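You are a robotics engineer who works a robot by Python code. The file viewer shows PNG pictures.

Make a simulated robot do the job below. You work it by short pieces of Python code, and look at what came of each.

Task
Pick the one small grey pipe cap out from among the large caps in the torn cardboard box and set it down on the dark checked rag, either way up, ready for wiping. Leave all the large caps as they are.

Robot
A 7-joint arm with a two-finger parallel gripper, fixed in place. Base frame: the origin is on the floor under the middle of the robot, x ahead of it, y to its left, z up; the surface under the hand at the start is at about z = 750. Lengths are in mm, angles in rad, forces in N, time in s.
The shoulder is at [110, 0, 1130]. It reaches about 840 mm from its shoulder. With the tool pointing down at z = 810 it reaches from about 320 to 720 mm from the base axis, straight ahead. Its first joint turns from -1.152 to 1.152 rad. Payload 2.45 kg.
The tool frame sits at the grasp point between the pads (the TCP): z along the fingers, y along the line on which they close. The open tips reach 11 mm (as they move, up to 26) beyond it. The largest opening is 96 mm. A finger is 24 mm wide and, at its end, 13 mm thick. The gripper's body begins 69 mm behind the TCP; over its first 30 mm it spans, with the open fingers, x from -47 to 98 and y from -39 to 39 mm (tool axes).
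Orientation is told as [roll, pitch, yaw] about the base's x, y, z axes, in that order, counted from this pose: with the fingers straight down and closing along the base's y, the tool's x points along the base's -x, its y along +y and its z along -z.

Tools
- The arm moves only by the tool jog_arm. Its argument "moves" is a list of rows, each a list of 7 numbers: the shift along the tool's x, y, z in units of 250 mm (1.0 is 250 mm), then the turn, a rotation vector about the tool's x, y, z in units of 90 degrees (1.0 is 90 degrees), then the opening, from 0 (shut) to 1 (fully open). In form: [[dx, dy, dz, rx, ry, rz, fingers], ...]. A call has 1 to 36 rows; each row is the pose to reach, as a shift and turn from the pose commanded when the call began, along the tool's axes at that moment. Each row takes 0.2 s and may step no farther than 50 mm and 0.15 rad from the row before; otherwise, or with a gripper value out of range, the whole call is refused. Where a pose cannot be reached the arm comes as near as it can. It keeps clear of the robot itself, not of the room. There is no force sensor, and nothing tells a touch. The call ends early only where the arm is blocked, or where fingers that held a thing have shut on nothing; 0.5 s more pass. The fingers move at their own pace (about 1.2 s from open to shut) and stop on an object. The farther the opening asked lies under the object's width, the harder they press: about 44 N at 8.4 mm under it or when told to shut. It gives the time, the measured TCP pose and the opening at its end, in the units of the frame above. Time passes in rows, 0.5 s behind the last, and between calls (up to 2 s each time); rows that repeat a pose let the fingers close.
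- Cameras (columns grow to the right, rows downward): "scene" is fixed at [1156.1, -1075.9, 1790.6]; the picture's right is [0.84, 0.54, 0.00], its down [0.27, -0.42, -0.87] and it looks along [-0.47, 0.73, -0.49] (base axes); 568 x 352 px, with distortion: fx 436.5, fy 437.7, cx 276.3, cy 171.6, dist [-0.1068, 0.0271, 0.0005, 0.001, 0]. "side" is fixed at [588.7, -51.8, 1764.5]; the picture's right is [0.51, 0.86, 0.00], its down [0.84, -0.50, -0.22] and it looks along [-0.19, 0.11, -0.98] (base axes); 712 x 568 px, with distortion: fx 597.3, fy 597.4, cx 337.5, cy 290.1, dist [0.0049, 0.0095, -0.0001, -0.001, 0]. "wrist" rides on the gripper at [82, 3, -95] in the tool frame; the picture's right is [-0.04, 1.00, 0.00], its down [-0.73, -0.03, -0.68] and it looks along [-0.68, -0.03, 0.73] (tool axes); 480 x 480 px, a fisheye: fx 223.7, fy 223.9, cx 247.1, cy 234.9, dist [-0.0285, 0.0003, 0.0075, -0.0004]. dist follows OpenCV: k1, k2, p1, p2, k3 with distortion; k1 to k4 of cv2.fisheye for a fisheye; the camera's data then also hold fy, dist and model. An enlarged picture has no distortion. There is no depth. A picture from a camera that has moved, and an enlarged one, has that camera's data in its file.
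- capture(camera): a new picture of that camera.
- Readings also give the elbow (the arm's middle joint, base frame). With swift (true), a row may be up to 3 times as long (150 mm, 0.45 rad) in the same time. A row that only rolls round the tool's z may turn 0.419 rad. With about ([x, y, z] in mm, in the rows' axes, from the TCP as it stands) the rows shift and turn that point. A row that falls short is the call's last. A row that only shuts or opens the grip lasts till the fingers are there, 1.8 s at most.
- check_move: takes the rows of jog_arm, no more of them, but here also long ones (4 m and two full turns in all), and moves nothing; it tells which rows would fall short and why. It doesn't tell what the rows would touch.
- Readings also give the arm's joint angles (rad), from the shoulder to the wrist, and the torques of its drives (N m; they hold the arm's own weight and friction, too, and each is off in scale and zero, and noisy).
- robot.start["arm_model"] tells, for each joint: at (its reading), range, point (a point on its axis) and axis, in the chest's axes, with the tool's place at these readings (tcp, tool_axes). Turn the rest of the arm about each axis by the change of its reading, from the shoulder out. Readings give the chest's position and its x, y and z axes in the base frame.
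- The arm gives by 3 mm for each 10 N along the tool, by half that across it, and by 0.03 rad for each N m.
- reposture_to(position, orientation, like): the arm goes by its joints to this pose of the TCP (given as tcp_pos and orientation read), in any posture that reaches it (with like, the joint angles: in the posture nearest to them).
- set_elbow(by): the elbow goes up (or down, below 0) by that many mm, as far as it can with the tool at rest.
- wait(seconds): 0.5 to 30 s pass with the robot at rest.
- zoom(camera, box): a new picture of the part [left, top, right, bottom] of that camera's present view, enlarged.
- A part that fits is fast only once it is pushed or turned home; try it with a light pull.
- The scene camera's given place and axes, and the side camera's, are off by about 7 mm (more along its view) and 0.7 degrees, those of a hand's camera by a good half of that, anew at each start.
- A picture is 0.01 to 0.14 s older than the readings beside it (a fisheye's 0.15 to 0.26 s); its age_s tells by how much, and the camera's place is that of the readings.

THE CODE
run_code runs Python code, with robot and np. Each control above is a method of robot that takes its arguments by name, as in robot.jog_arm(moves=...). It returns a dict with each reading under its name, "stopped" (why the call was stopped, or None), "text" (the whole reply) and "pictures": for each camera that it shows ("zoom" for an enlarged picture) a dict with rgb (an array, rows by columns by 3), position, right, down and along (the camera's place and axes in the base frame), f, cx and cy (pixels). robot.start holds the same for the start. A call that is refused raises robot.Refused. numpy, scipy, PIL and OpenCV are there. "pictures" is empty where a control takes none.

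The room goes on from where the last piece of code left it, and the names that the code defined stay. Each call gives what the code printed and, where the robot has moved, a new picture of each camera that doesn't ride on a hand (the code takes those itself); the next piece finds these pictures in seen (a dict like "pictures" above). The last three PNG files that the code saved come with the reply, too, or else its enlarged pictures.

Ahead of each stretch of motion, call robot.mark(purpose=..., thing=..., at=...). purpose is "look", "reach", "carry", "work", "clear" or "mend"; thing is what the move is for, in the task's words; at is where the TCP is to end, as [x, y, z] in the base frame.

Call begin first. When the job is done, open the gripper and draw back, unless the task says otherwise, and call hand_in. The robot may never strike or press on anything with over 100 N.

Request:
begin()

```text
The code runs in /workdir/runs/start0.
t: 0.0
tcp_pos: [277.6, 192.0, 1186.7]
orientation: [0.0, 0.0, 0.0]
gripper_width: 96.1
joint angles: [-0.785, -0.209, 0.056, 2.035, 0.012, 1.314, 0.836]
joint torques: [-0.01, -4.52, -0.44, -5.12, 0.03, 0.09, 0.06]
elbow: [80.3, -27.1, 1450.3]
chest position: [110.9, -0.3, 1129.5]
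chest axes: [[1.0, 0.0, 0.0], [0.0, 1.0, 0.0], [0.0, 0.0, 1.0]]
at 0 s; pictures: scene, side
```

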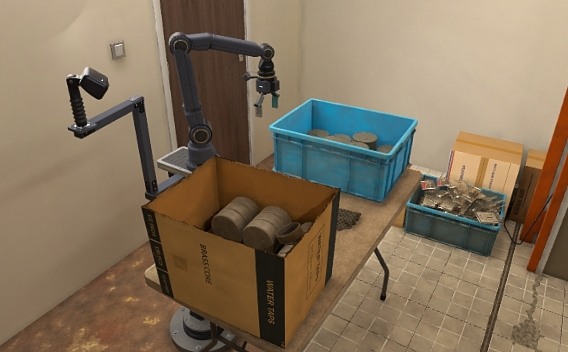

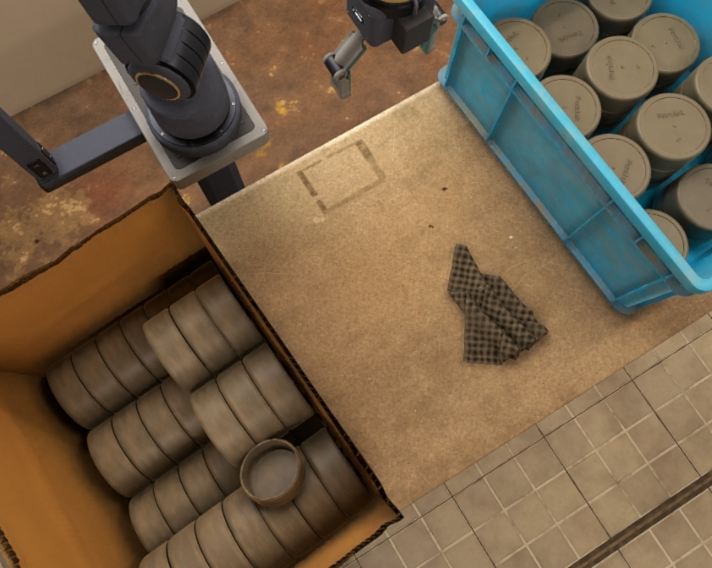

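```python
print(robot.start.keys())
print(robot.start['arm_model'])
from PIL import Image
def save(p,n): Image.fromarray(np.asarray(p['rgb']).astype(np.uint8)).save(n)
z1=robot.zoom(camera='side',box=[210,410,340,540])['pictures']['zoom']
z2=robot.zoom(camera='scene',box=[250,190,340,280])['pictures']['zoom']
z3=robot.zoom(camera='scene',box=[130,140,380,350])['pictures']['zoom']
save(z1,'z1.png');save(z2,'z2.png');save(z3,'z3.png')
for z in (z1,z2,z3): print({k:(v if k!='rgb' else v.shape) for k,v in z.items()})
```

```text
dict_keys(['stopped', 'text', 't', 'tcp_pos', 'orientation', 'gripper_width', 'joint angles', 'joint torques', 'elbow', 'chest position', 'chest axes', 'pictures', 'arm_model'])
{'at': [-0.78575, -0.20944, 0.05515, 2.03575, 0.01187, 1.31493, 0.83654], 'range': [[-1.11701, 1.11701], [-1.46608, 2.05949], [-2.56563, 2.56563], [0.03491, 2.56563], [-2.86234, 2.86234], [-2.00713, 2.00713], [-3.00197, 3.00197]], 'point': [[0.0, 0.0, -116.0], [0.0, 0.0, 0.0], [-14.2, -14.2, 94.6], [-29.3, -27.1, 321.1], [36.9, 46.7, 323.9], [168.1, 192.1, 272.7], [168.1, 192.1, 207.7]], 'axis': [[0.0, 0.0, -1.0], [-0.7073, 0.7069, 0.0], [-0.1469, -0.147, 0.9782], [-0.7443, 0.6677, -0.0114], [0.6482, 0.7182, -0.253], [-0.7424, 0.67, 0.0], [0.0, 0.0001, -1.0]], 'slides': [False, False, False, False, False, False, False], 'tcp': [168.1, 192.1, 56.1], 'tool_axes': [[-1.0, 0.0, 0.0], [0.0, 1.0, 0.0001], [0.0, 0.0001, -1.0]]}
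{'position': array([ 588.7,  -51.8, 1764.5]), 'right': array([0.5148, 0.8573, 0.    ]), 'down': array([ 0.8363, -0.5022, -0.2202]), 'along': array([-0.1887,  0.1133, -0.9755]), 'f': 2626.7, 'cx': 630.2, 'cy': -526.8, 'age_s': 0.056, 'rgb': (571, 712, 3)}
{'position': array([ 1156.1, -1075.9,  1790.6]), 'right': array([0.8412, 0.5407, 0.    ]), 'down': array([ 0.2675, -0.4163, -0.869 ]), 'along': array([-0.4698,  0.731 , -0.4948]), 'f': 1690.9, 'cx': 210.8, 'cy': -71.2, 'age_s': 0.107, 'rgb': (351, 568, 3)}
{'position': array([ 1156.1, -1075.9,  1790.6]), 'right': array([0.8412, 0.5407, 0.    ]), 'down': array([ 0.2675, -0.4163, -0.869 ]), 'along': array([-0.4698,  0.731 , -0.4948]), 'f': 711.9, 'cx': 320.5, 'cy': 52.1, 'age_s': 0.107, 'rgb': (351, 568, 3)}
at 0 s; pictures: z1.png, z2.png, z3.png
```

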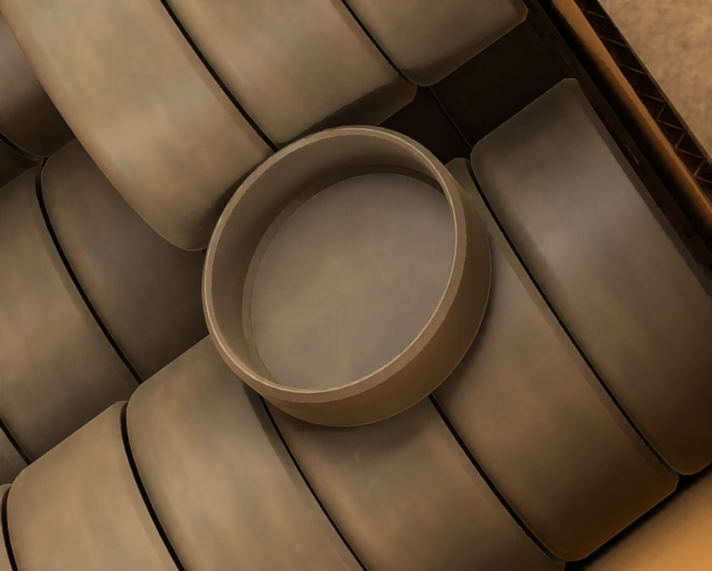

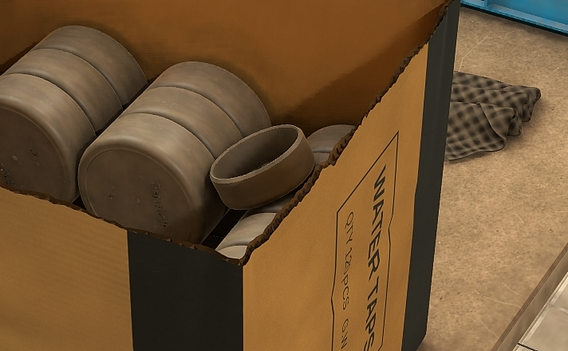

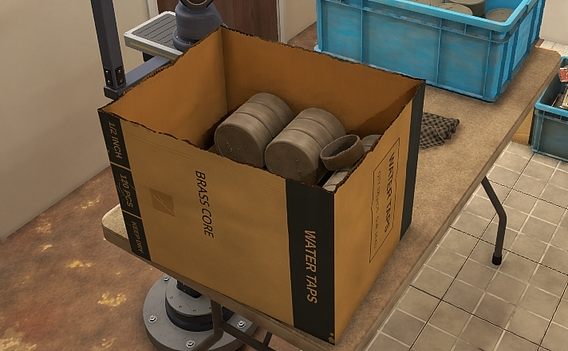

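```python
z4=robot.zoom(camera='scene',box=[270,215,310,250])['pictures']['zoom']
z5=robot.zoom(camera='side',box=[420,225,570,385])['pictures']['zoom']
z6=robot.zoom(camera='side',box=[225,425,320,520])['pictures']['zoom']
def saveup(p,n,s=2): 
    im=Image.fromarray(np.asarray(p['rgb']).astype(np.uint8)); im.resize((im.width*s,im.height*s),Image.BICUBIC).save(n)
saveup(z4,'z4.png');save(z5,'z5.png');saveup(z6,'z6.png')
for z in (z4,z5,z6): print({k:(v if k!='rgb' else v.shape) for k,v in z.items()})
```

```text
{'position': array([ 1156.1, -1075.9,  1790.6]), 'right': array([0.8412, 0.5407, 0.    ]), 'down': array([ 0.2675, -0.4163, -0.869 ]), 'along': array([-0.4698,  0.731 , -0.4948]), 'f': 4361.8, 'cx': 146.4, 'cy': -433.2, 'age_s': 0.107, 'rgb': (351, 568, 3)}
{'position': array([ 588.7,  -51.8, 1764.5]), 'right': array([0.5148, 0.8573, 0.    ]), 'down': array([ 0.8363, -0.5022, -0.2202]), 'along': array([-0.1887,  0.1133, -0.9755]), 'f': 2131.9, 'cx': -206.4, 'cy': 232.2, 'age_s': 0.056, 'rgb': (571, 712, 3)}
{'position': array([ 588.7,  -51.8, 1764.5]), 'right': array([0.5148, 0.8573, 0.    ]), 'down': array([ 0.8363, -0.5022, -0.2202]), 'along': array([-0.1887,  0.1133, -0.9755]), 'f': 3594.2, 'cx': 746.2, 'cy': -811.2, 'age_s': 0.056, 'rgb': (571, 712, 3)}
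at 0 s; pictures: z4.png, z5.png, z6.png
```

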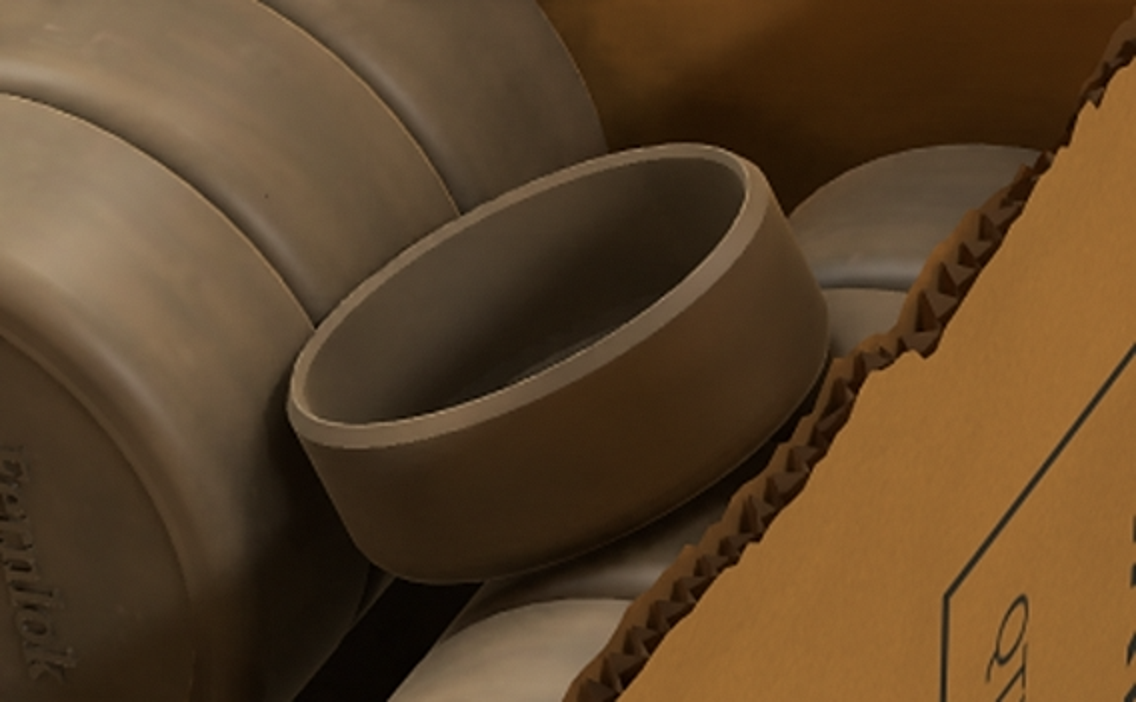

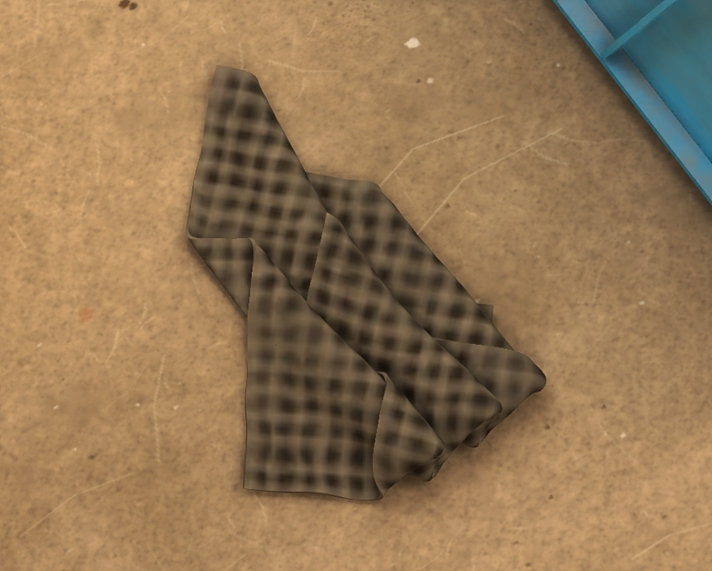

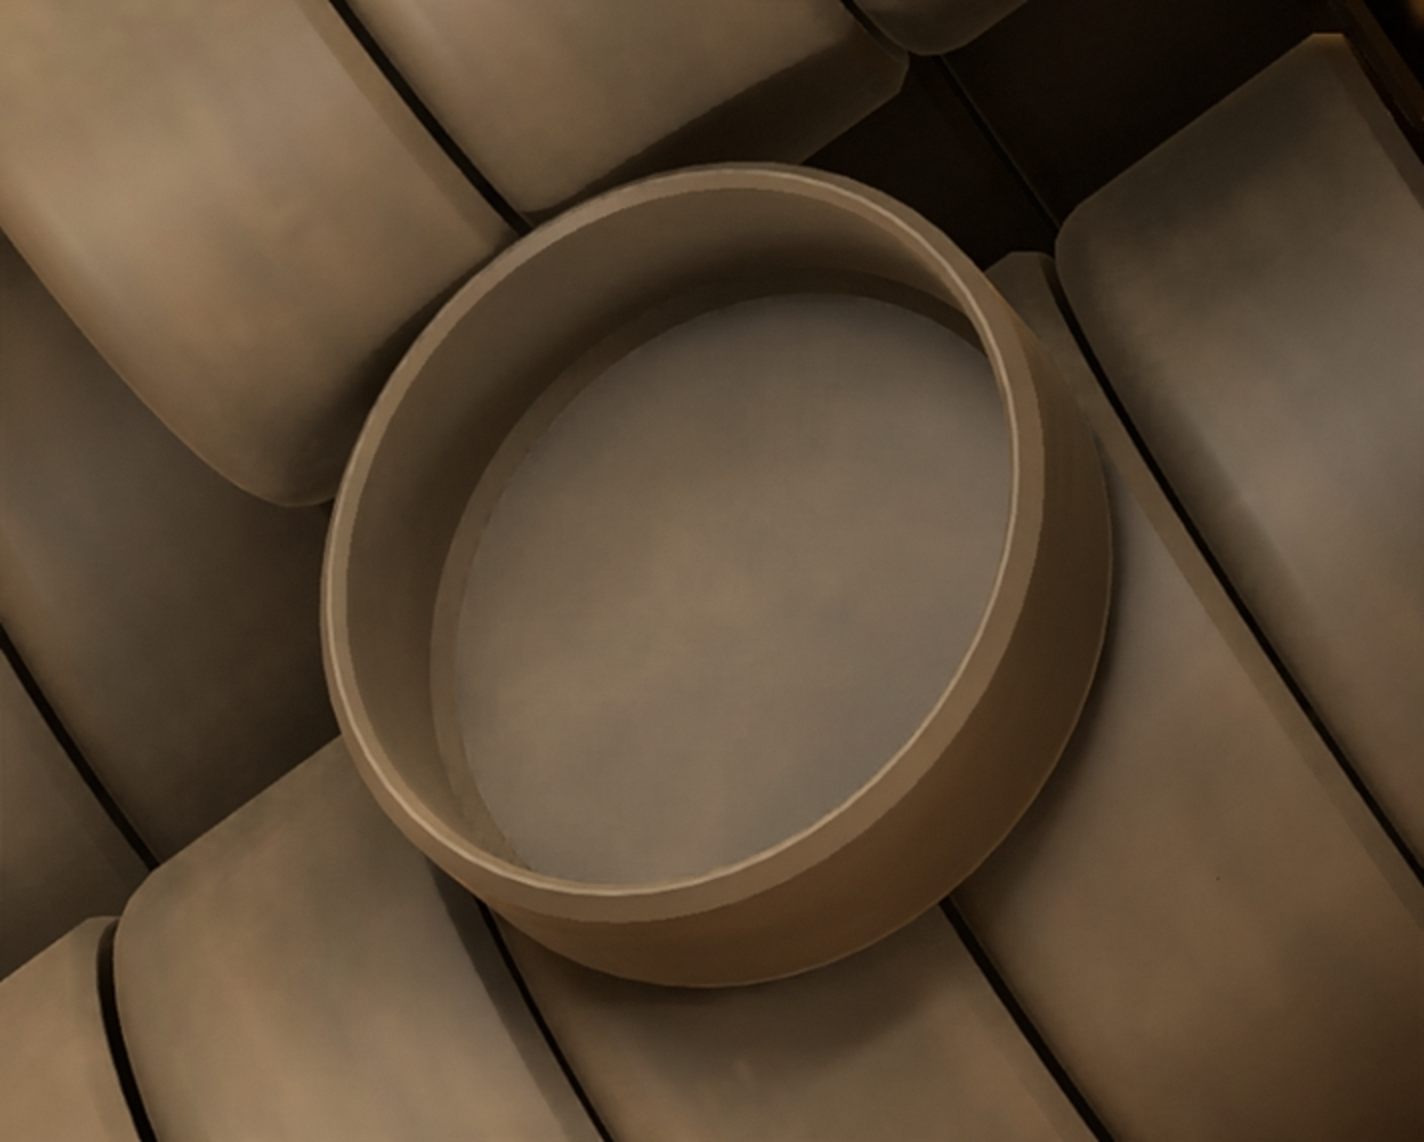

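```python
from scipy.optimize import least_squares
from scipy.spatial.transform import Rotation as Rot
import cv2
def ray(p,u,v):
    d=np.array(p['along'])+np.array(p['right'])*(u-p['cx'])/p['f']+np.array(p['down'])*(v-p['cy'])/p['f']
    return np.array(p['position'],float),d/np.linalg.norm(d)
def proj(p,X):
    X=np.atleast_2d(X)-p['position']
    M=np.array([p['right'],p['down'],p['along']]).T
    c=np.linalg.solve(M,X.T).T
    return np.c_[p['cx']+p['f']*c[:,0]/c[:,2],p['cy']+p['f']*c[:,1]/c[:,2]]
def tri(*rs):
    A=np.zeros((3,3));b=np.zeros(3)
    for o,d in rs:
        M=np.eye(3)-np.outer(d,d);A+=M;b+=M@o
    X=np.linalg.solve(A,b)
    return X,[round(float(np.linalg.norm(np.cross(X-o,d))),1) for o,d in rs]
def atz(r,z): o,d=r; return o+d*(z-o[2])/d[2]
s_pts=(np.array([(740,188),(860,211),(950,285),(1000,390),(1011,470),(990,595),(940,695),(860,787),(750,858),(620,886),(520,868),(430,810),(370,715),(347,610),(358,505),(400,400),(470,305),(560,237),(650,198)])-.5)/2
c_pts=(np.array([(690,155),(745,185),(732,225),(680,282),(600,335),(500,390),(400,421),(340,424),(303,390),(330,340),(400,275),(500,215),(600,172)])-.5)/2
def nrm(a,b):
    n=np.array([a,b,1.]);return n/np.linalg.norm(n)
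def circ(C,n,r,N=720):
    e1=np.cross([0,1,0],n);e1/=np.linalg.norm(e1);e2=np.cross(n,e1)
    t=np.linspace(0,2*np.pi,N)
    return C+r*(np.outer(np.cos(t),e1)+np.outer(np.sin(t),e2))
def cres(p,pts,C,n,r):
    q=proj(p,circ(C,n,r)).astype(np.float32)
    return np.array([cv2.pointPolygonTest(q.reshape(-1,1,2),(float(u),float(v)),True) for u,v in pts])
print(tri(ray(z6,*s_pts.mean(0)),ray(z4,*c_pts.mean(0))))
def res(x):
    C=x[:3];n=nrm(*x[3:5]);r=x[5]
    return np.r_[cres(z6,s_pts+x[6:8],C,n,r),cres(z4,c_pts+x[8:10],C,n,r),x[6:8]/40,x[8:10]/50]
X0=tri(ray(z6,*s_pts.mean(0)),ray(z4,*c_pts.mean(0)))[0]
f=least_squares(res,np.r_[X0,-.4,0,38,0,0,0,0],diff_step=None,x_scale=[1,1,1,.02,.02,1,3,3,3,3],jac=lambda x:np.array([(res(x+e)-res(x-e))/(2*e.sum()) for e in np.diag([.1,.1,.1,.002,.002,.1,.2,.2,.2,.2])]).T)
print(f.x.round(2),nrm(*f.x[3:5]),f.fun.round(1))
S=robot.start['pictures']['side'];Cm=robot.start['pictures']['scene']
print({k:v for k,v in S.items() if k!='rgb'})
zs=robot.zoom(camera='side',box=[0,160,420,568])['pictures']['zoom'];saveup(zs,'zs.png')
saveup(z3,'z3.png')
```

```text
(array([ 596.48138878, -151.14471305,  970.44519823]), [6.5, 6.5])
[ 6.0735e+02 -1.5827e+02  9.7352e+02 -6.0000e-01 -3.0000e-02  3.7320e+01
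  2.0310e+01  8.2780e+01 -2.3500e+00  1.6010e+01] [-0.51738317 -0.02215964  0.8554669 ] [ 1.  -0.6  0.3  0.8  0.2  0.1  0.4  0.1 -0.8 -1.  -0.3  0.5  1.6  0.6
  0.  -0.3 -1.1 -0.2 -0.4 -0.4 -0.8 -0.4 -0.2  1.7 -0.  -0.1 -0.4 -1.1
  0.4  0.3  0.8 -0.   0.5  2.1 -0.   0.3]
{'position': array([ 588.7,  -51.8, 1764.5]), 'right': array([0.5148, 0.8573, 0.    ]), 'down': array([ 0.8363, -0.5022, -0.2202]), 'along': array([-0.1887,  0.1133, -0.9755]), 'f': 597.3, 'cx': 337.5, 'cy': 290.1, 'fy': 597.4, 'dist': array([ 0.0049,  0.0095, -0.0001, -0.001 ,  0.    ]), 'model': 'radial', 'age_s': 0.056}
at 0 s; pictures: zs.png, z3.png
```

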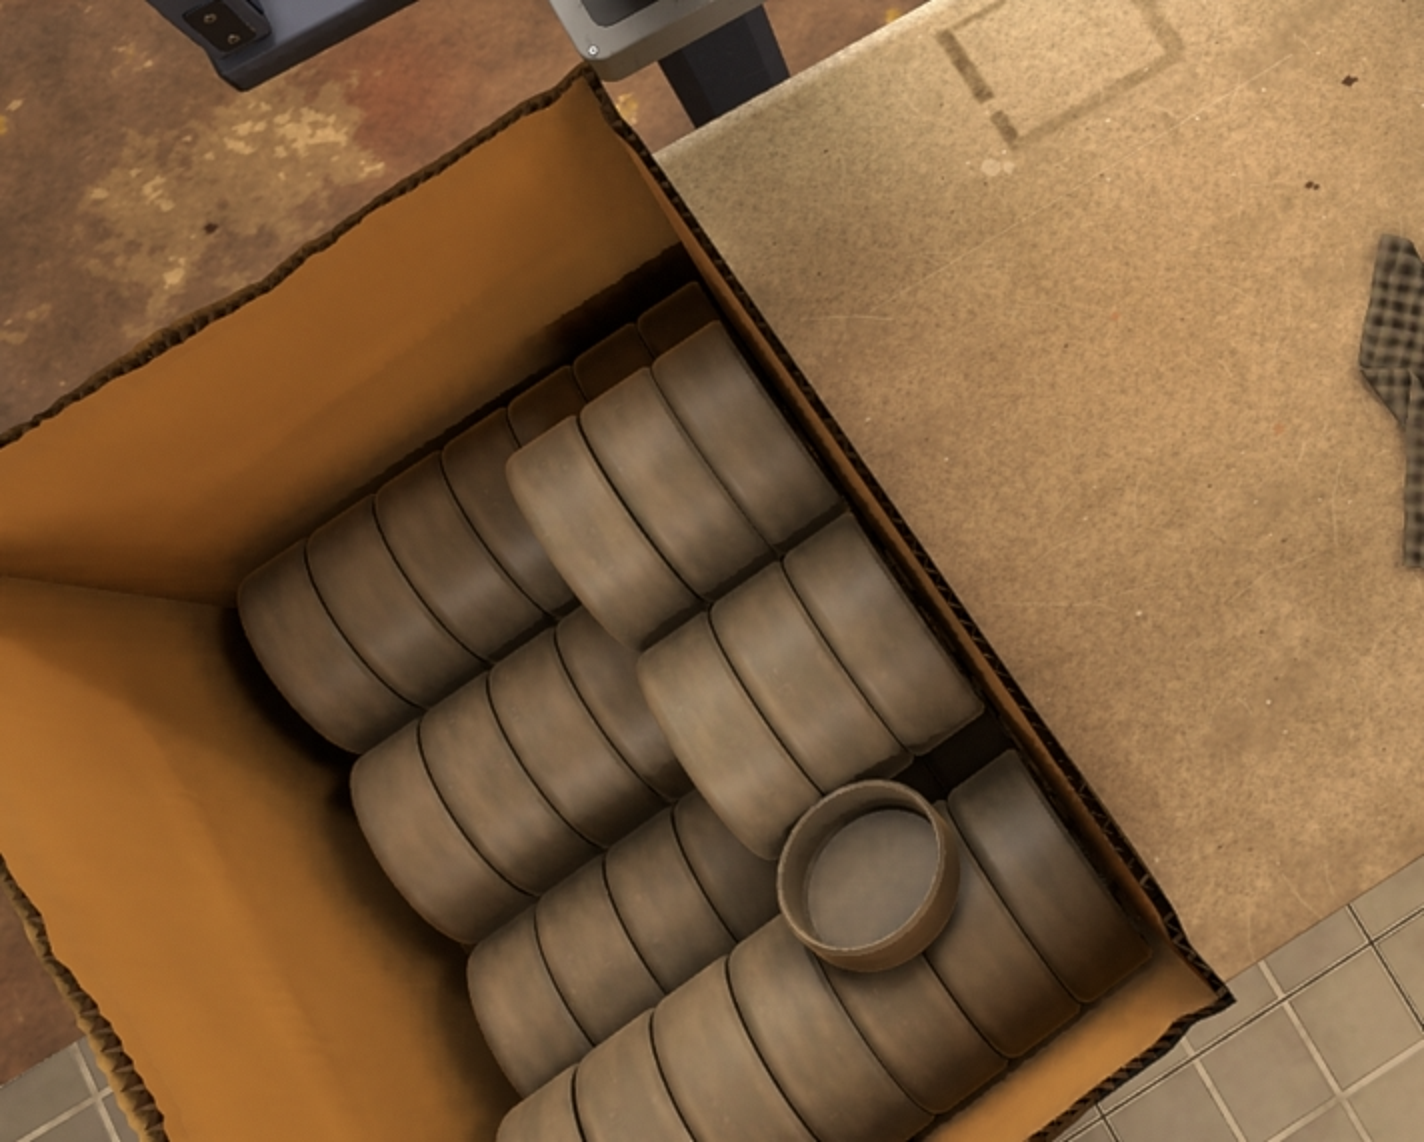

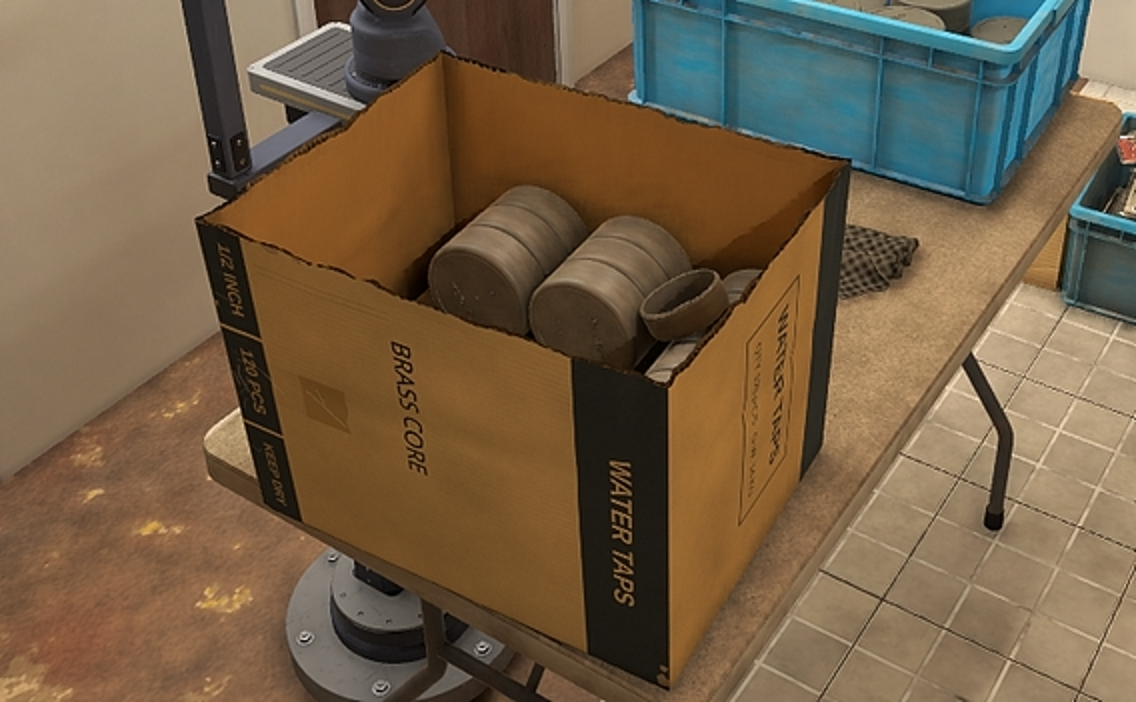

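```python
def h(u,v): return ((u-.5)/2,(v-.5)/2)
print('corner A',tri(ray(zs,*h(588,66)),ray(z3,*h(443,52))))
print('corner B',tri(ray(zs,*h(1235,998)),ray(z3,*h(850,160))))
for n,p in dict(C=(668,385),D=(196,218)).items(): print(n,atz(ray(z3,*h(*p)),1090))
for n,p in dict(Cb=(668,688),Bb=(822,445)).items(): print(n,atz(ray(z3,*h(*p)),750))
for p in [(218,66),(188,235),(245,488),(380,498),(546,382),(375,182),(350,340),(310,400)]: print(p,atz(ray(z5,*p),755).round())
w=robot.capture(camera='wrist')['pictures']['wrist'];saveup(w,'w.png')
print({k:v for k,v in w.items() if k!='rgb'})
g1=robot.zoom(camera='side',box=[310,0,460,120])['pictures']['zoom'];saveup(g1,'g1.png')
g2=robot.zoom(camera='scene',box=[230,60,300,125])['pictures']['zoom'];saveup(g2,'g2.png')
```

```text
corner A (array([ 255.16092179,  -72.68418392, 1099.92415355]), [7.2, 7.2])
corner B (array([ 710.34062544,  -37.73627942, 1096.79113261]), [5.8, 5.8])
C [ 733.6834285 -382.4232823 1090.       ]
D [ 271.92515947 -419.10508908 1090.        ]
Cb [ 734.68603969 -378.1213242   750.        ]
Bb [712.86476922 -38.93057339 750.        ]
(218, 66) [429. 289. 755.]
(188, 235) [493. 229. 755.]
(245, 488) [610. 185. 755.]
(380, 498) [646. 237. 755.]
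(546, 382) [641. 336. 755.]
(375, 182) [518. 322. 755.]
(350, 340) [576. 267. 755.]
(310, 400) [591. 234. 755.]
{'position': array([ 196.3,  195.6, 1281.4]), 'right': array([ 4.170e-02,  9.991e-01, -9.000e-04]), 'down': array([ 0.7345, -0.03  ,  0.678 ]), 'along': array([ 0.6773, -0.029 , -0.7351]), 'f': 223.7, 'cx': 247.1, 'cy': 234.9, 'fy': 223.9, 'dist': array([-0.0285,  0.0003,  0.0075, -0.0004]), 'model': 'fisheye', 'age_s': 0.181}
at 0 s; pictures: w.png, g1.png, g2.png
```

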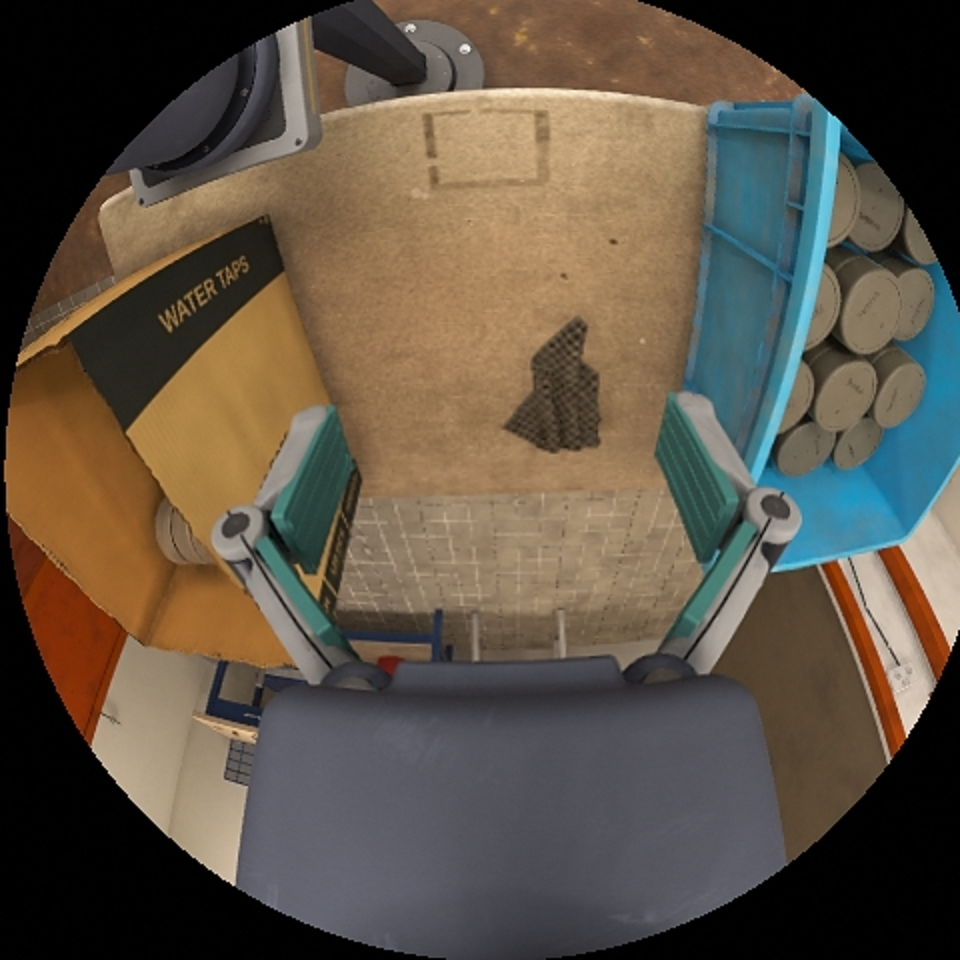

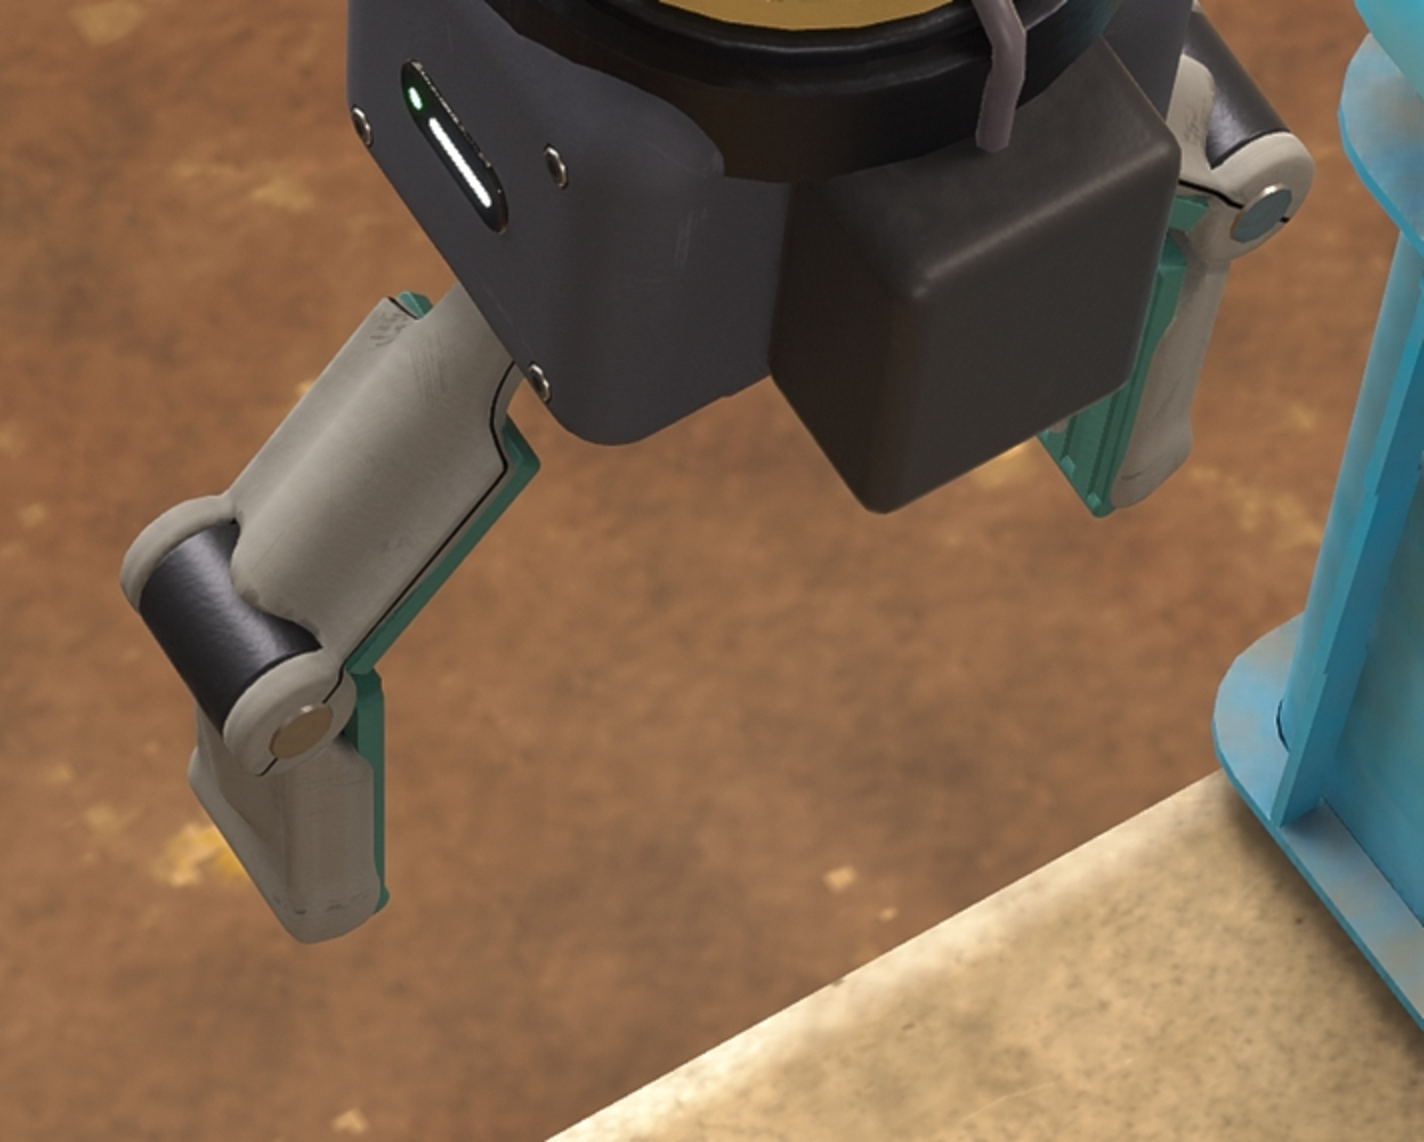

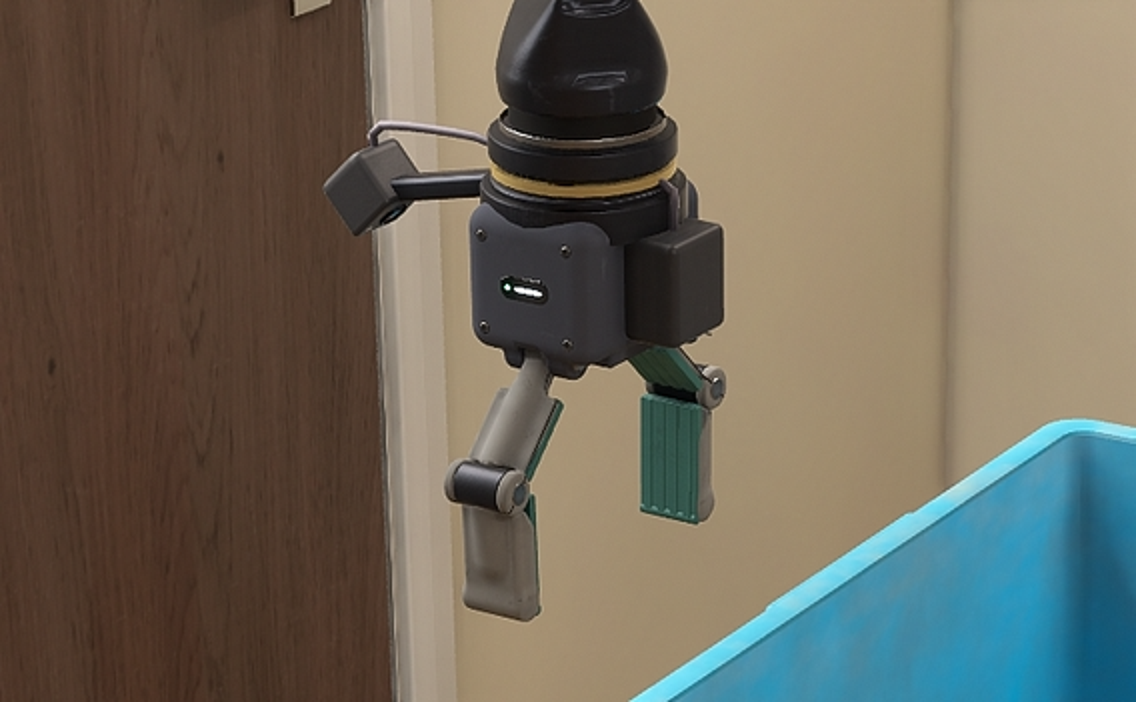

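```python
print(proj(g1,[[289.6,240,1175.7],[289.6,144,1175.7]])*2, proj(g2,[[265.6,240,1175.7],[289.6,240,1175.7],[289.6,144,1175.7]])*2, g1['f'],g2['f'])
wr=robot.zoom(camera='wrist',box=[225,110,345,240])['pictures']['zoom'];saveup(wr,'wr.png')
print({k:v for k,v in wr.items() if k!='rgb'})
cr=robot.zoom(camera='scene',box=[325,190,395,240])['pictures']['zoom'];saveup(cr,'cr.png')
saveup(z2,'z2.png')
```

```text
[[1081.85427835  471.13650139]
 [ 380.80777613  851.76805172]] [[585.65718734 502.79057065]
 [641.21949594 515.99039802]
 [488.11619556 602.30701799]] 2835.4 2331.7
{'position': array([ 196.3,  195.6, 1281.4]), 'right': array([ 4.170e-02,  9.991e-01, -9.000e-04]), 'down': array([ 0.7345, -0.03  ,  0.678 ]), 'along': array([ 0.6773, -0.029 , -0.7351]), 'f': 673.1, 'cx': 95.7, 'cy': 463.4, 'age_s': 0.181}
at 0 s; pictures: wr.png, cr.png, z2.png
```

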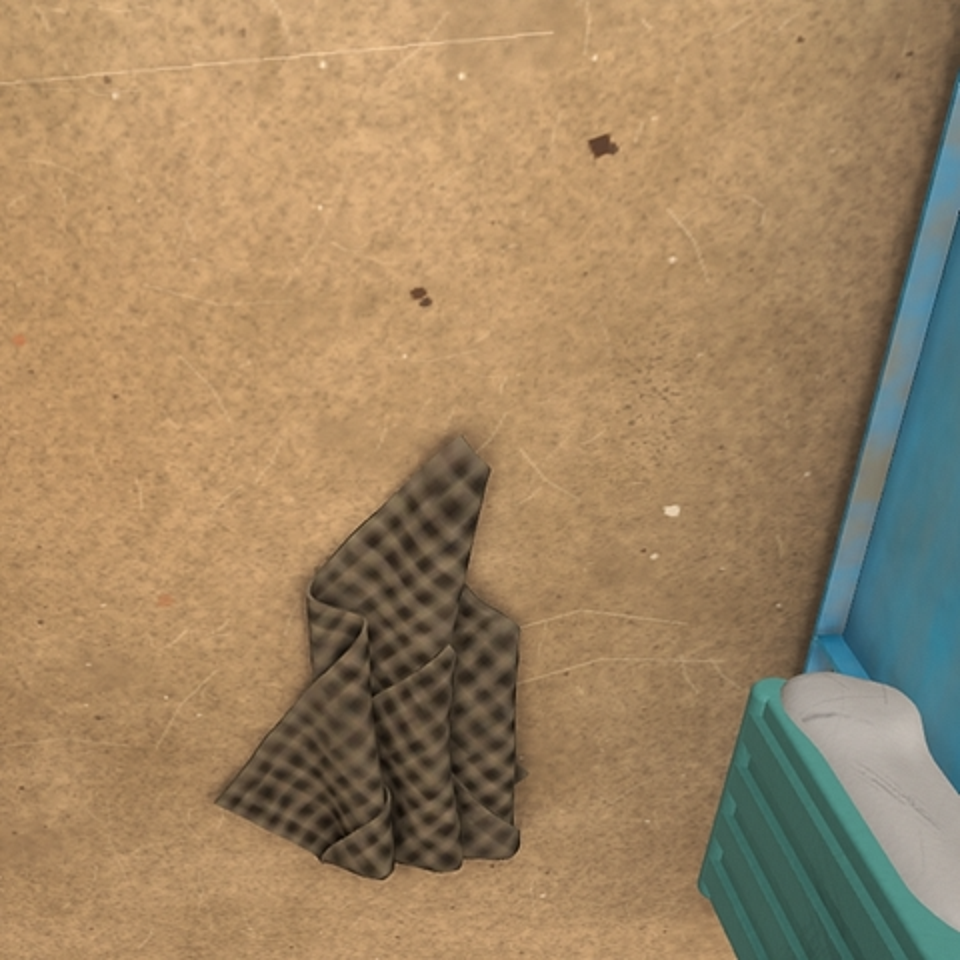

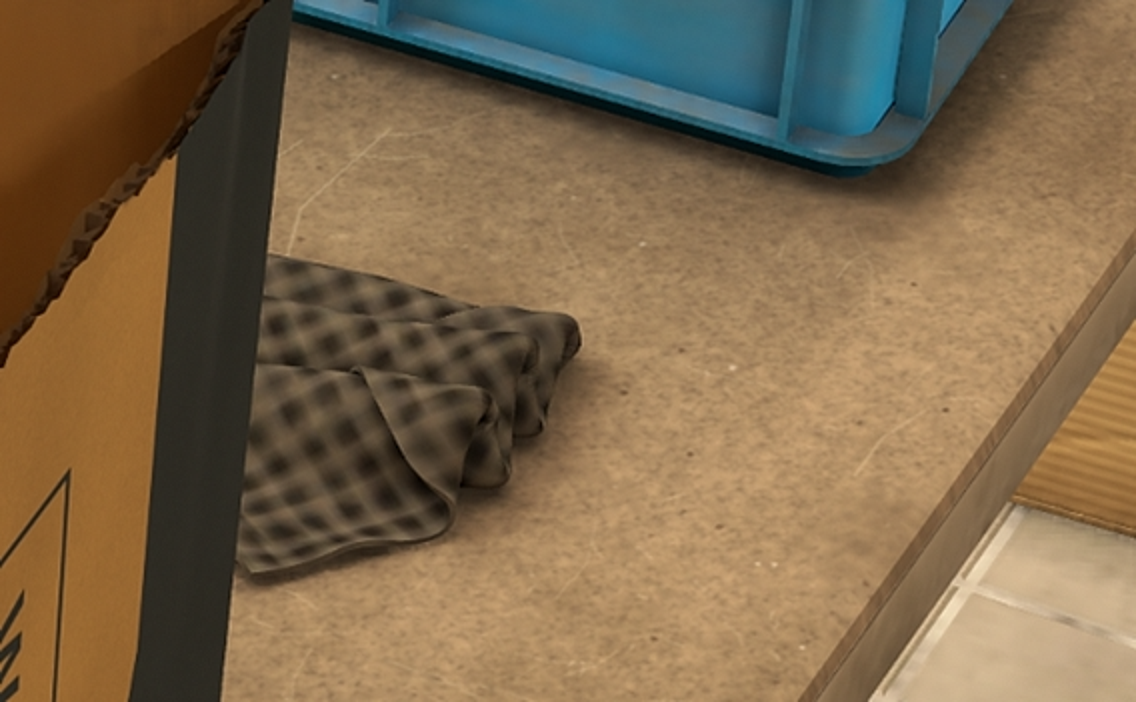

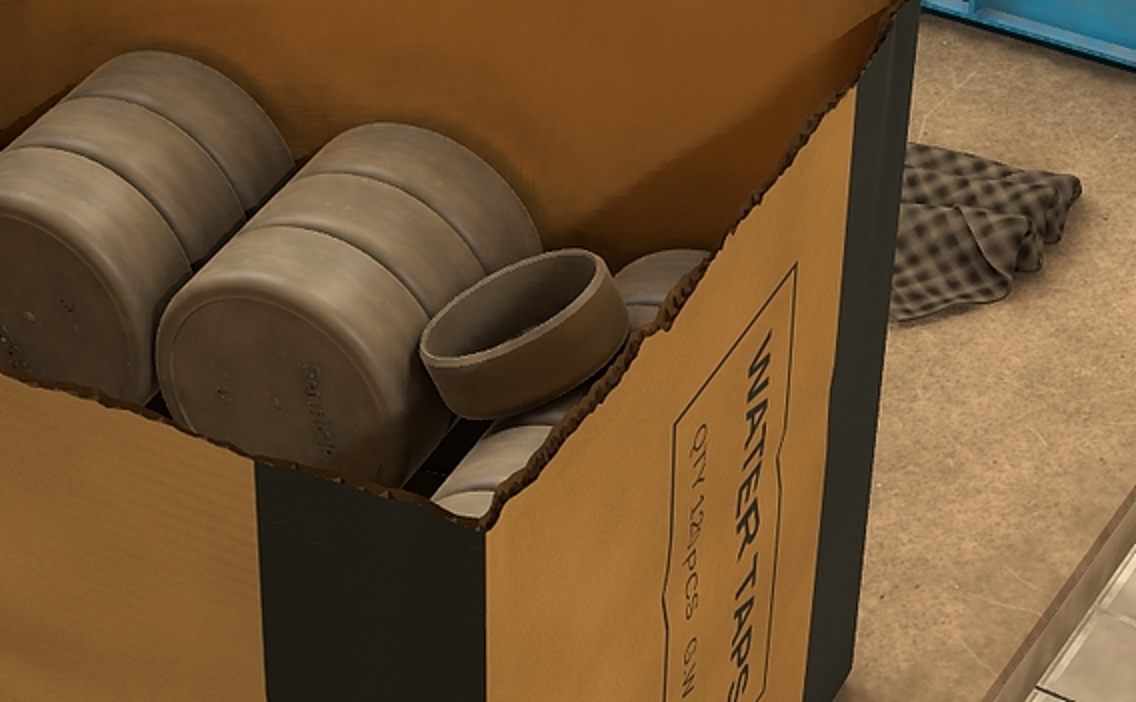

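```python
def cam(p):
    return 0 if abs(p['position'][2]-1764.5)<.1 else 1 if abs(p['position'][2]-1790.6)<.1 else 2
es=cv2.fitEllipse(s_pts.astype(np.float32));ec=cv2.fitEllipse(c_pts.astype(np.float32));print(es,ec)
obs=dict(
 t1=[(z5,(412,43)),(wr,h(672,511))],t2=[(z5,(430,81)),(wr,h(654,556))],
 t3=[(z5,(464,177)),(wr,h(603,659)),(cr,h(300,208))],t4=[(z5,(412,149)),(wr,h(583,611))],
 t5=[(z5,(87,314)),(wr,h(166,600))],t6=[(z5,(642,302)),(cr,h(642,244))],t7=[(z5,(623,435)),(cr,h(733,368))],
 t8=[(z5,(558,65)),(wr,h(807,474))],t9=[(zs,h(1312,185)),(wr,h(421,297))],t10=[(zs,h(1350,80)),(wr,h(602,146))],
 rc=[(z5,(245,488)),(wr,h(216,802)),(cr,h(251,573))],
 r1=[(z5,(386,374)),(wr,h(387,790)),(cr,h(357,369))],
 A=[(zs,h(588,66)),(z3,h(443,52))],B=[(zs,h(1235,998)),(z3,h(850,160))],
 cap=[(z6,es[0]),(z4,ec[0])],
 k1=[(g1,h(302,731)),(g2,h(521,494))],k2=[(g1,h(1262,213)),(g2,h(717,386))],
 s1=[(g1,h(556,165)),(g2,h(566,251))],s2=[(g1,h(540,383)),(g2,h(567,344))],s3=[(g1,h(362,125)),(g2,h(484,328))],
 p1=[(g1,h(1098,515)),(g2,h(697,524))],p2=[(g1,h(385,908)),(g2,h(541,610))])
names=list(obs)
def corr(p,x):
    c=cam(p);q=dict(p);d=x[6*c:6*c+3];R=Rot.from_rotvec(x[6*c+3:6*c+6]/1000).as_matrix()
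    M=np.array([p['right'],p['down'],p['along']]).T
    q['position']=np.array(p['position'])+M@d
    M2=M@R;q['right'],q['down'],q['along']=M2.T
    return q
P0=np.array([tri(*[ray(p,*uv) for p,uv in obs[n]])[0] for n in names])
def bres(x):
    P=dict(zip(names,x[19:].reshape(-1,3)));r=[]
    for n in names:
        for p,uv in obs[n]: r+=list((proj(corr(p,x),P[n])[0]-uv)/(2.5 if n in('A','B','cap','p1','p2') else 1.))
        if n[0]=='t': r.append((P[n][2]-x[18])/.3)
    r+=list((P['p1']-[289.3,240,1175.7])/1.2)+list((P['p2']-[289.3,144,1175.7])/1.2)
    r.append(((P['s2'][0]+P['s3'][0])/2-277.9)/.8); r.append(((P['k1'][1]+P['k2'][1])/2-192)/.8)
    r.append((x[18]-750)/5)
    r+=list(x[:18]/np.array([4,4,7,7,7,7]*2+[2.3,2.3,4,4,4,4]))
    return np.array(r)
b=least_squares(bres,np.r_[np.zeros(18),750,P0.ravel()],loss='soft_l1')
XC=b.x[:18];print(b.x[:19].round(1),np.abs(b.fun).max(),b.cost)
for n,P in zip(names,b.x[19:].reshape(-1,3)): print(n,P.round(1))
def T(*o): 
    X,e=tri(*[ray(corr(p,XC),*uv) for p,uv in o]);return X.round(1),e
print(T((z5,(329,213)),(wr,h(450,647))),T((z5,(253,239)),(wr,h(365,625))))
print(T((z5,(445,455)),(cr,h(490,395))),T((z5,(500,408)),(cr,h(535,340))),T((z5,(545,380)),(cr,h(578,325))))
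def cres2(p,pts,C,n,r):
    q=proj(p,circ(C,n,r,1500));out=[]
    for u in pts:
        i=np.argmin(np.linalg.norm(q[:-1]-u,axis=1));t=q[i+1]-q[i];t/=np.linalg.norm(t);d=u-q[i];out.append(t[0]*d[1]-t[1]*d[0])
    return np.array(out)
Z6=corr(z6,XC);Z4=corr(z4,XC)
f=least_squares(lambda x:np.r_[cres2(Z6,s_pts,x[:3],nrm(*x[3:5]),x[5]),cres2(Z4,c_pts,x[:3],nrm(*x[3:5]),x[5])],[590,-155,970,-.6,0,37])
print(f.x.round(2),nrm(*f.x[3:5]),f.fun.round(1))
```

```text
((338.9747619628906, 267.2882995605469), (307.21246337890625, 371.4503479003906), 36.89754867553711) ((262.07171630859375, 144.82073974609375), (78.54412078857422, 247.39260864257812), 61.92366409301758)
[-2.200e+00 -3.200e+00  1.000e-01  3.500e+00  2.500e+00 -1.700e+00
  5.000e-01  5.000e-01  1.600e+00  2.200e+00 -1.160e+01  2.000e-01
  5.000e-01  6.000e-01  1.700e+00 -2.400e+00 -1.300e+00  1.400e+00
  7.476e+02] 64.49871498039448 88.34340510583704
t1 [461.8 385.5 747.7]
t2 [482.6 382.  747.6]
t3 [532.  368.1 747.7]
t4 [507.  354.5 747.7]
t5 [494.3 171.5 747.7]
t6 [627.9 406.5 747.6]
t7 [676.1 360.4 747.6]
t8 [507.6 442.5 747.6]
t9 [371.7 274.3 747.7]
t10 [324.  334.2 747.7]
rc [603.7 189.6 751.9]
r1 [593.1 273.3 767. ]
A [ 240.9  -73.8 1096.6]
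B [ 700.3  -37.9 1097. ]
cap [ 586.7 -151.5  969.7]
k1 [ 291.3  130.7 1223.1]
k2 [ 291.3  252.9 1224. ]
s1 [ 294.9  155.4 1301.1]
s2 [ 295.1  155.4 1268.9]
s3 [ 260.3  155.8 1268.1]
p1 [ 289.4  241.1 1176. ]
p2 [ 289.8  143.4 1175.6]
(array([513.9, 295.2, 763.5]), [0.1, 0.1]) (array([505.2, 258.4, 757. ]), [0.2, 0.2])
(array([637.6, 271.4, 776.7]), [1.1, 1.1]) (array([634. , 308.4, 772.3]), [0.2, 0.2]) (array([634.8, 339.3, 759.7]), [0.4, 0.4])
[ 5.8571e+02 -1.5119e+02  9.6944e+02 -5.9000e-01 -4.0000e-02  3.7890e+01] [-0.50672795 -0.03018666  0.86157736] [-0.   0.9 -0.8 -1.7 -1.  -0.5 -0.4  0.4  1.7  1.8  0.7 -0.7 -2.2 -1.1
 -0.3  0.6  1.9  1.3  1.6  0.4  1.1  0.3 -0.1 -2.2 -0.4 -0.4 -0.3 -0.3
 -1.6 -1.3 -1.6 -0.4]
at 0 s; pictures: none, as the robot has not moved
```

```python
for n in names: print(n,T(*obs[n])[1],end='; ')
print()
Cc=f.x[:3];nc=nrm(*f.x[3:5])
def aty(r,y): o,d=r; return o+d*(y-o[1])/d[1]
for y in (-185,-195,-205): print('upper row face centre',aty(ray(corr(z2,XC),*h(278,403)),y).round())
for p in [(637,660),(770,860),(850,513),(985,712),(675,750)]: print(p,atz(ray(corr(zs,XC),*h(*p)),945).round(),atz(ray(corr(zs,XC),*h(*p)),995).round())
print('camera housing');
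for p,y in [((355,236),180),((323,188),180),((395,140),210),((400,215),195)]: print(aty(ray(corr(g2,XC),*h(*p)),y)-[277.6,192,1186.7])
def overlay(p,curves,n,s=2):
    im=cv2.resize(np.asarray(p['rgb']).astype(np.uint8),None,fx=s,fy=s,interpolation=cv2.INTER_CUBIC)
    for c,col in curves:
        q=(proj(p,c)*s+(s-1)/2);cv2.polylines(im,[np.round(q*16).astype(np.int32)],False,col,1,cv2.LINE_AA,4)
    Image.fromarray(im).save(n)
cur=[(circ(Cc,nc,37.9),(255,0,0)),(circ(Cc-2.5*nc,nc,41),(0,255,0)),(circ(Cc-30*nc,nc,41),(0,255,255))]
overlay(Z4,cur,'o1.png');overlay(Z6,cur,'o2.png')
R0=np.diag([-1.,1,-1])
def Rof(o): return Rot.from_euler('xyz',o).as_matrix()@R0
def row(p0,Ra,p,Rb,g): return [*(Ra.T@(np.array(p)-p0)/250),*(Rot.from_matrix(Ra.T@Rb).as_rotvec()/(np.pi/2)),g]
pc=np.array(robot.start['tcp_pos'],float);Rc=Rof(robot.start['orientation'])
for th in (10,15):
  for yaw in (0,-30,-50,80):
    Rg=Rof([0,-np.radians(th),.075]);Rp=Rof([0,np.radians(30.5-th),np.radians(yaw)])
    r=robot.check_move(moves=[row(pc,Rc,[545,-154,1160],Rg,1),row(pc,Rc,[590,-151,962],Rg,1),row(pc,Rc,[560,-151,1180],Rg,1),row(pc,Rc,[560,200,1150],Rp,1),row(pc,Rc,[585,280,790],Rp,1)])
    print(th,yaw,r['text'])
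```

```text
t1 [0.0, 0.0]; t2 [0.1, 0.1]; t3 [0.3, 0.4, 0.4]; t4 [0.6, 0.6]; t5 [0.2, 0.2]; t6 [0.1, 0.1]; t7 [0.1, 0.1]; t8 [3.4, 3.4]; t9 [0.1, 0.1]; t10 [0.3, 0.3]; rc [0.2, 0.1, 0.3]; r1 [0.5, 2.9, 2.5]; A [0.6, 0.6]; B [0.2, 0.2]; cap [0.2, 0.2]; k1 [0.3, 0.3]; k2 [0.1, 0.1]; s1 [0.0, 0.0]; s2 [0.2, 0.2]; s3 [0.0, 0.0]; p1 [0.3, 0.3]; p2 [0.1, 0.1]; 
upper row face centre [ 494. -185.  903.]
upper row face centre [ 501. -195.  913.]
upper row face centre [ 509. -205.  923.]
(637, 660) [ 448. -200.  945.] [ 456. -191.  995.]
(770, 860) [ 562. -190.  945.] [ 564. -181.  995.]
(850, 513) [438. -77. 945.] [447. -75. 995.]
(985, 712) [555. -68. 945.] [557. -67. 995.]
(675, 750) [ 495. -204.  945.] [ 500. -195.  995.]
camera housing
[-89.45900243 -12.          94.41864985]
[-102.60069882  -12.          109.36410443]
[-93.1163408   18.         120.27757023]
[-80.82859264   3.          99.36814975]
10 0 would fall short: row 5 (row 5: the arm is stretched; short by 23.0 mm and 0.0 rad; no clear posture reaches the last pose from here; it does with the tool turned by [0.349, -0.367, -0.122] rad about the base axes)
10 -30 every row is in reach
10 -50 every row is in reach
10 80 every row is in reach
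15 0 every row is in reach
15 -30 every row is in reach
15 -50 every row is in reach
15 80 every row is in reach
at 0 s; pictures: scene, side, o1.png, o2.png
```

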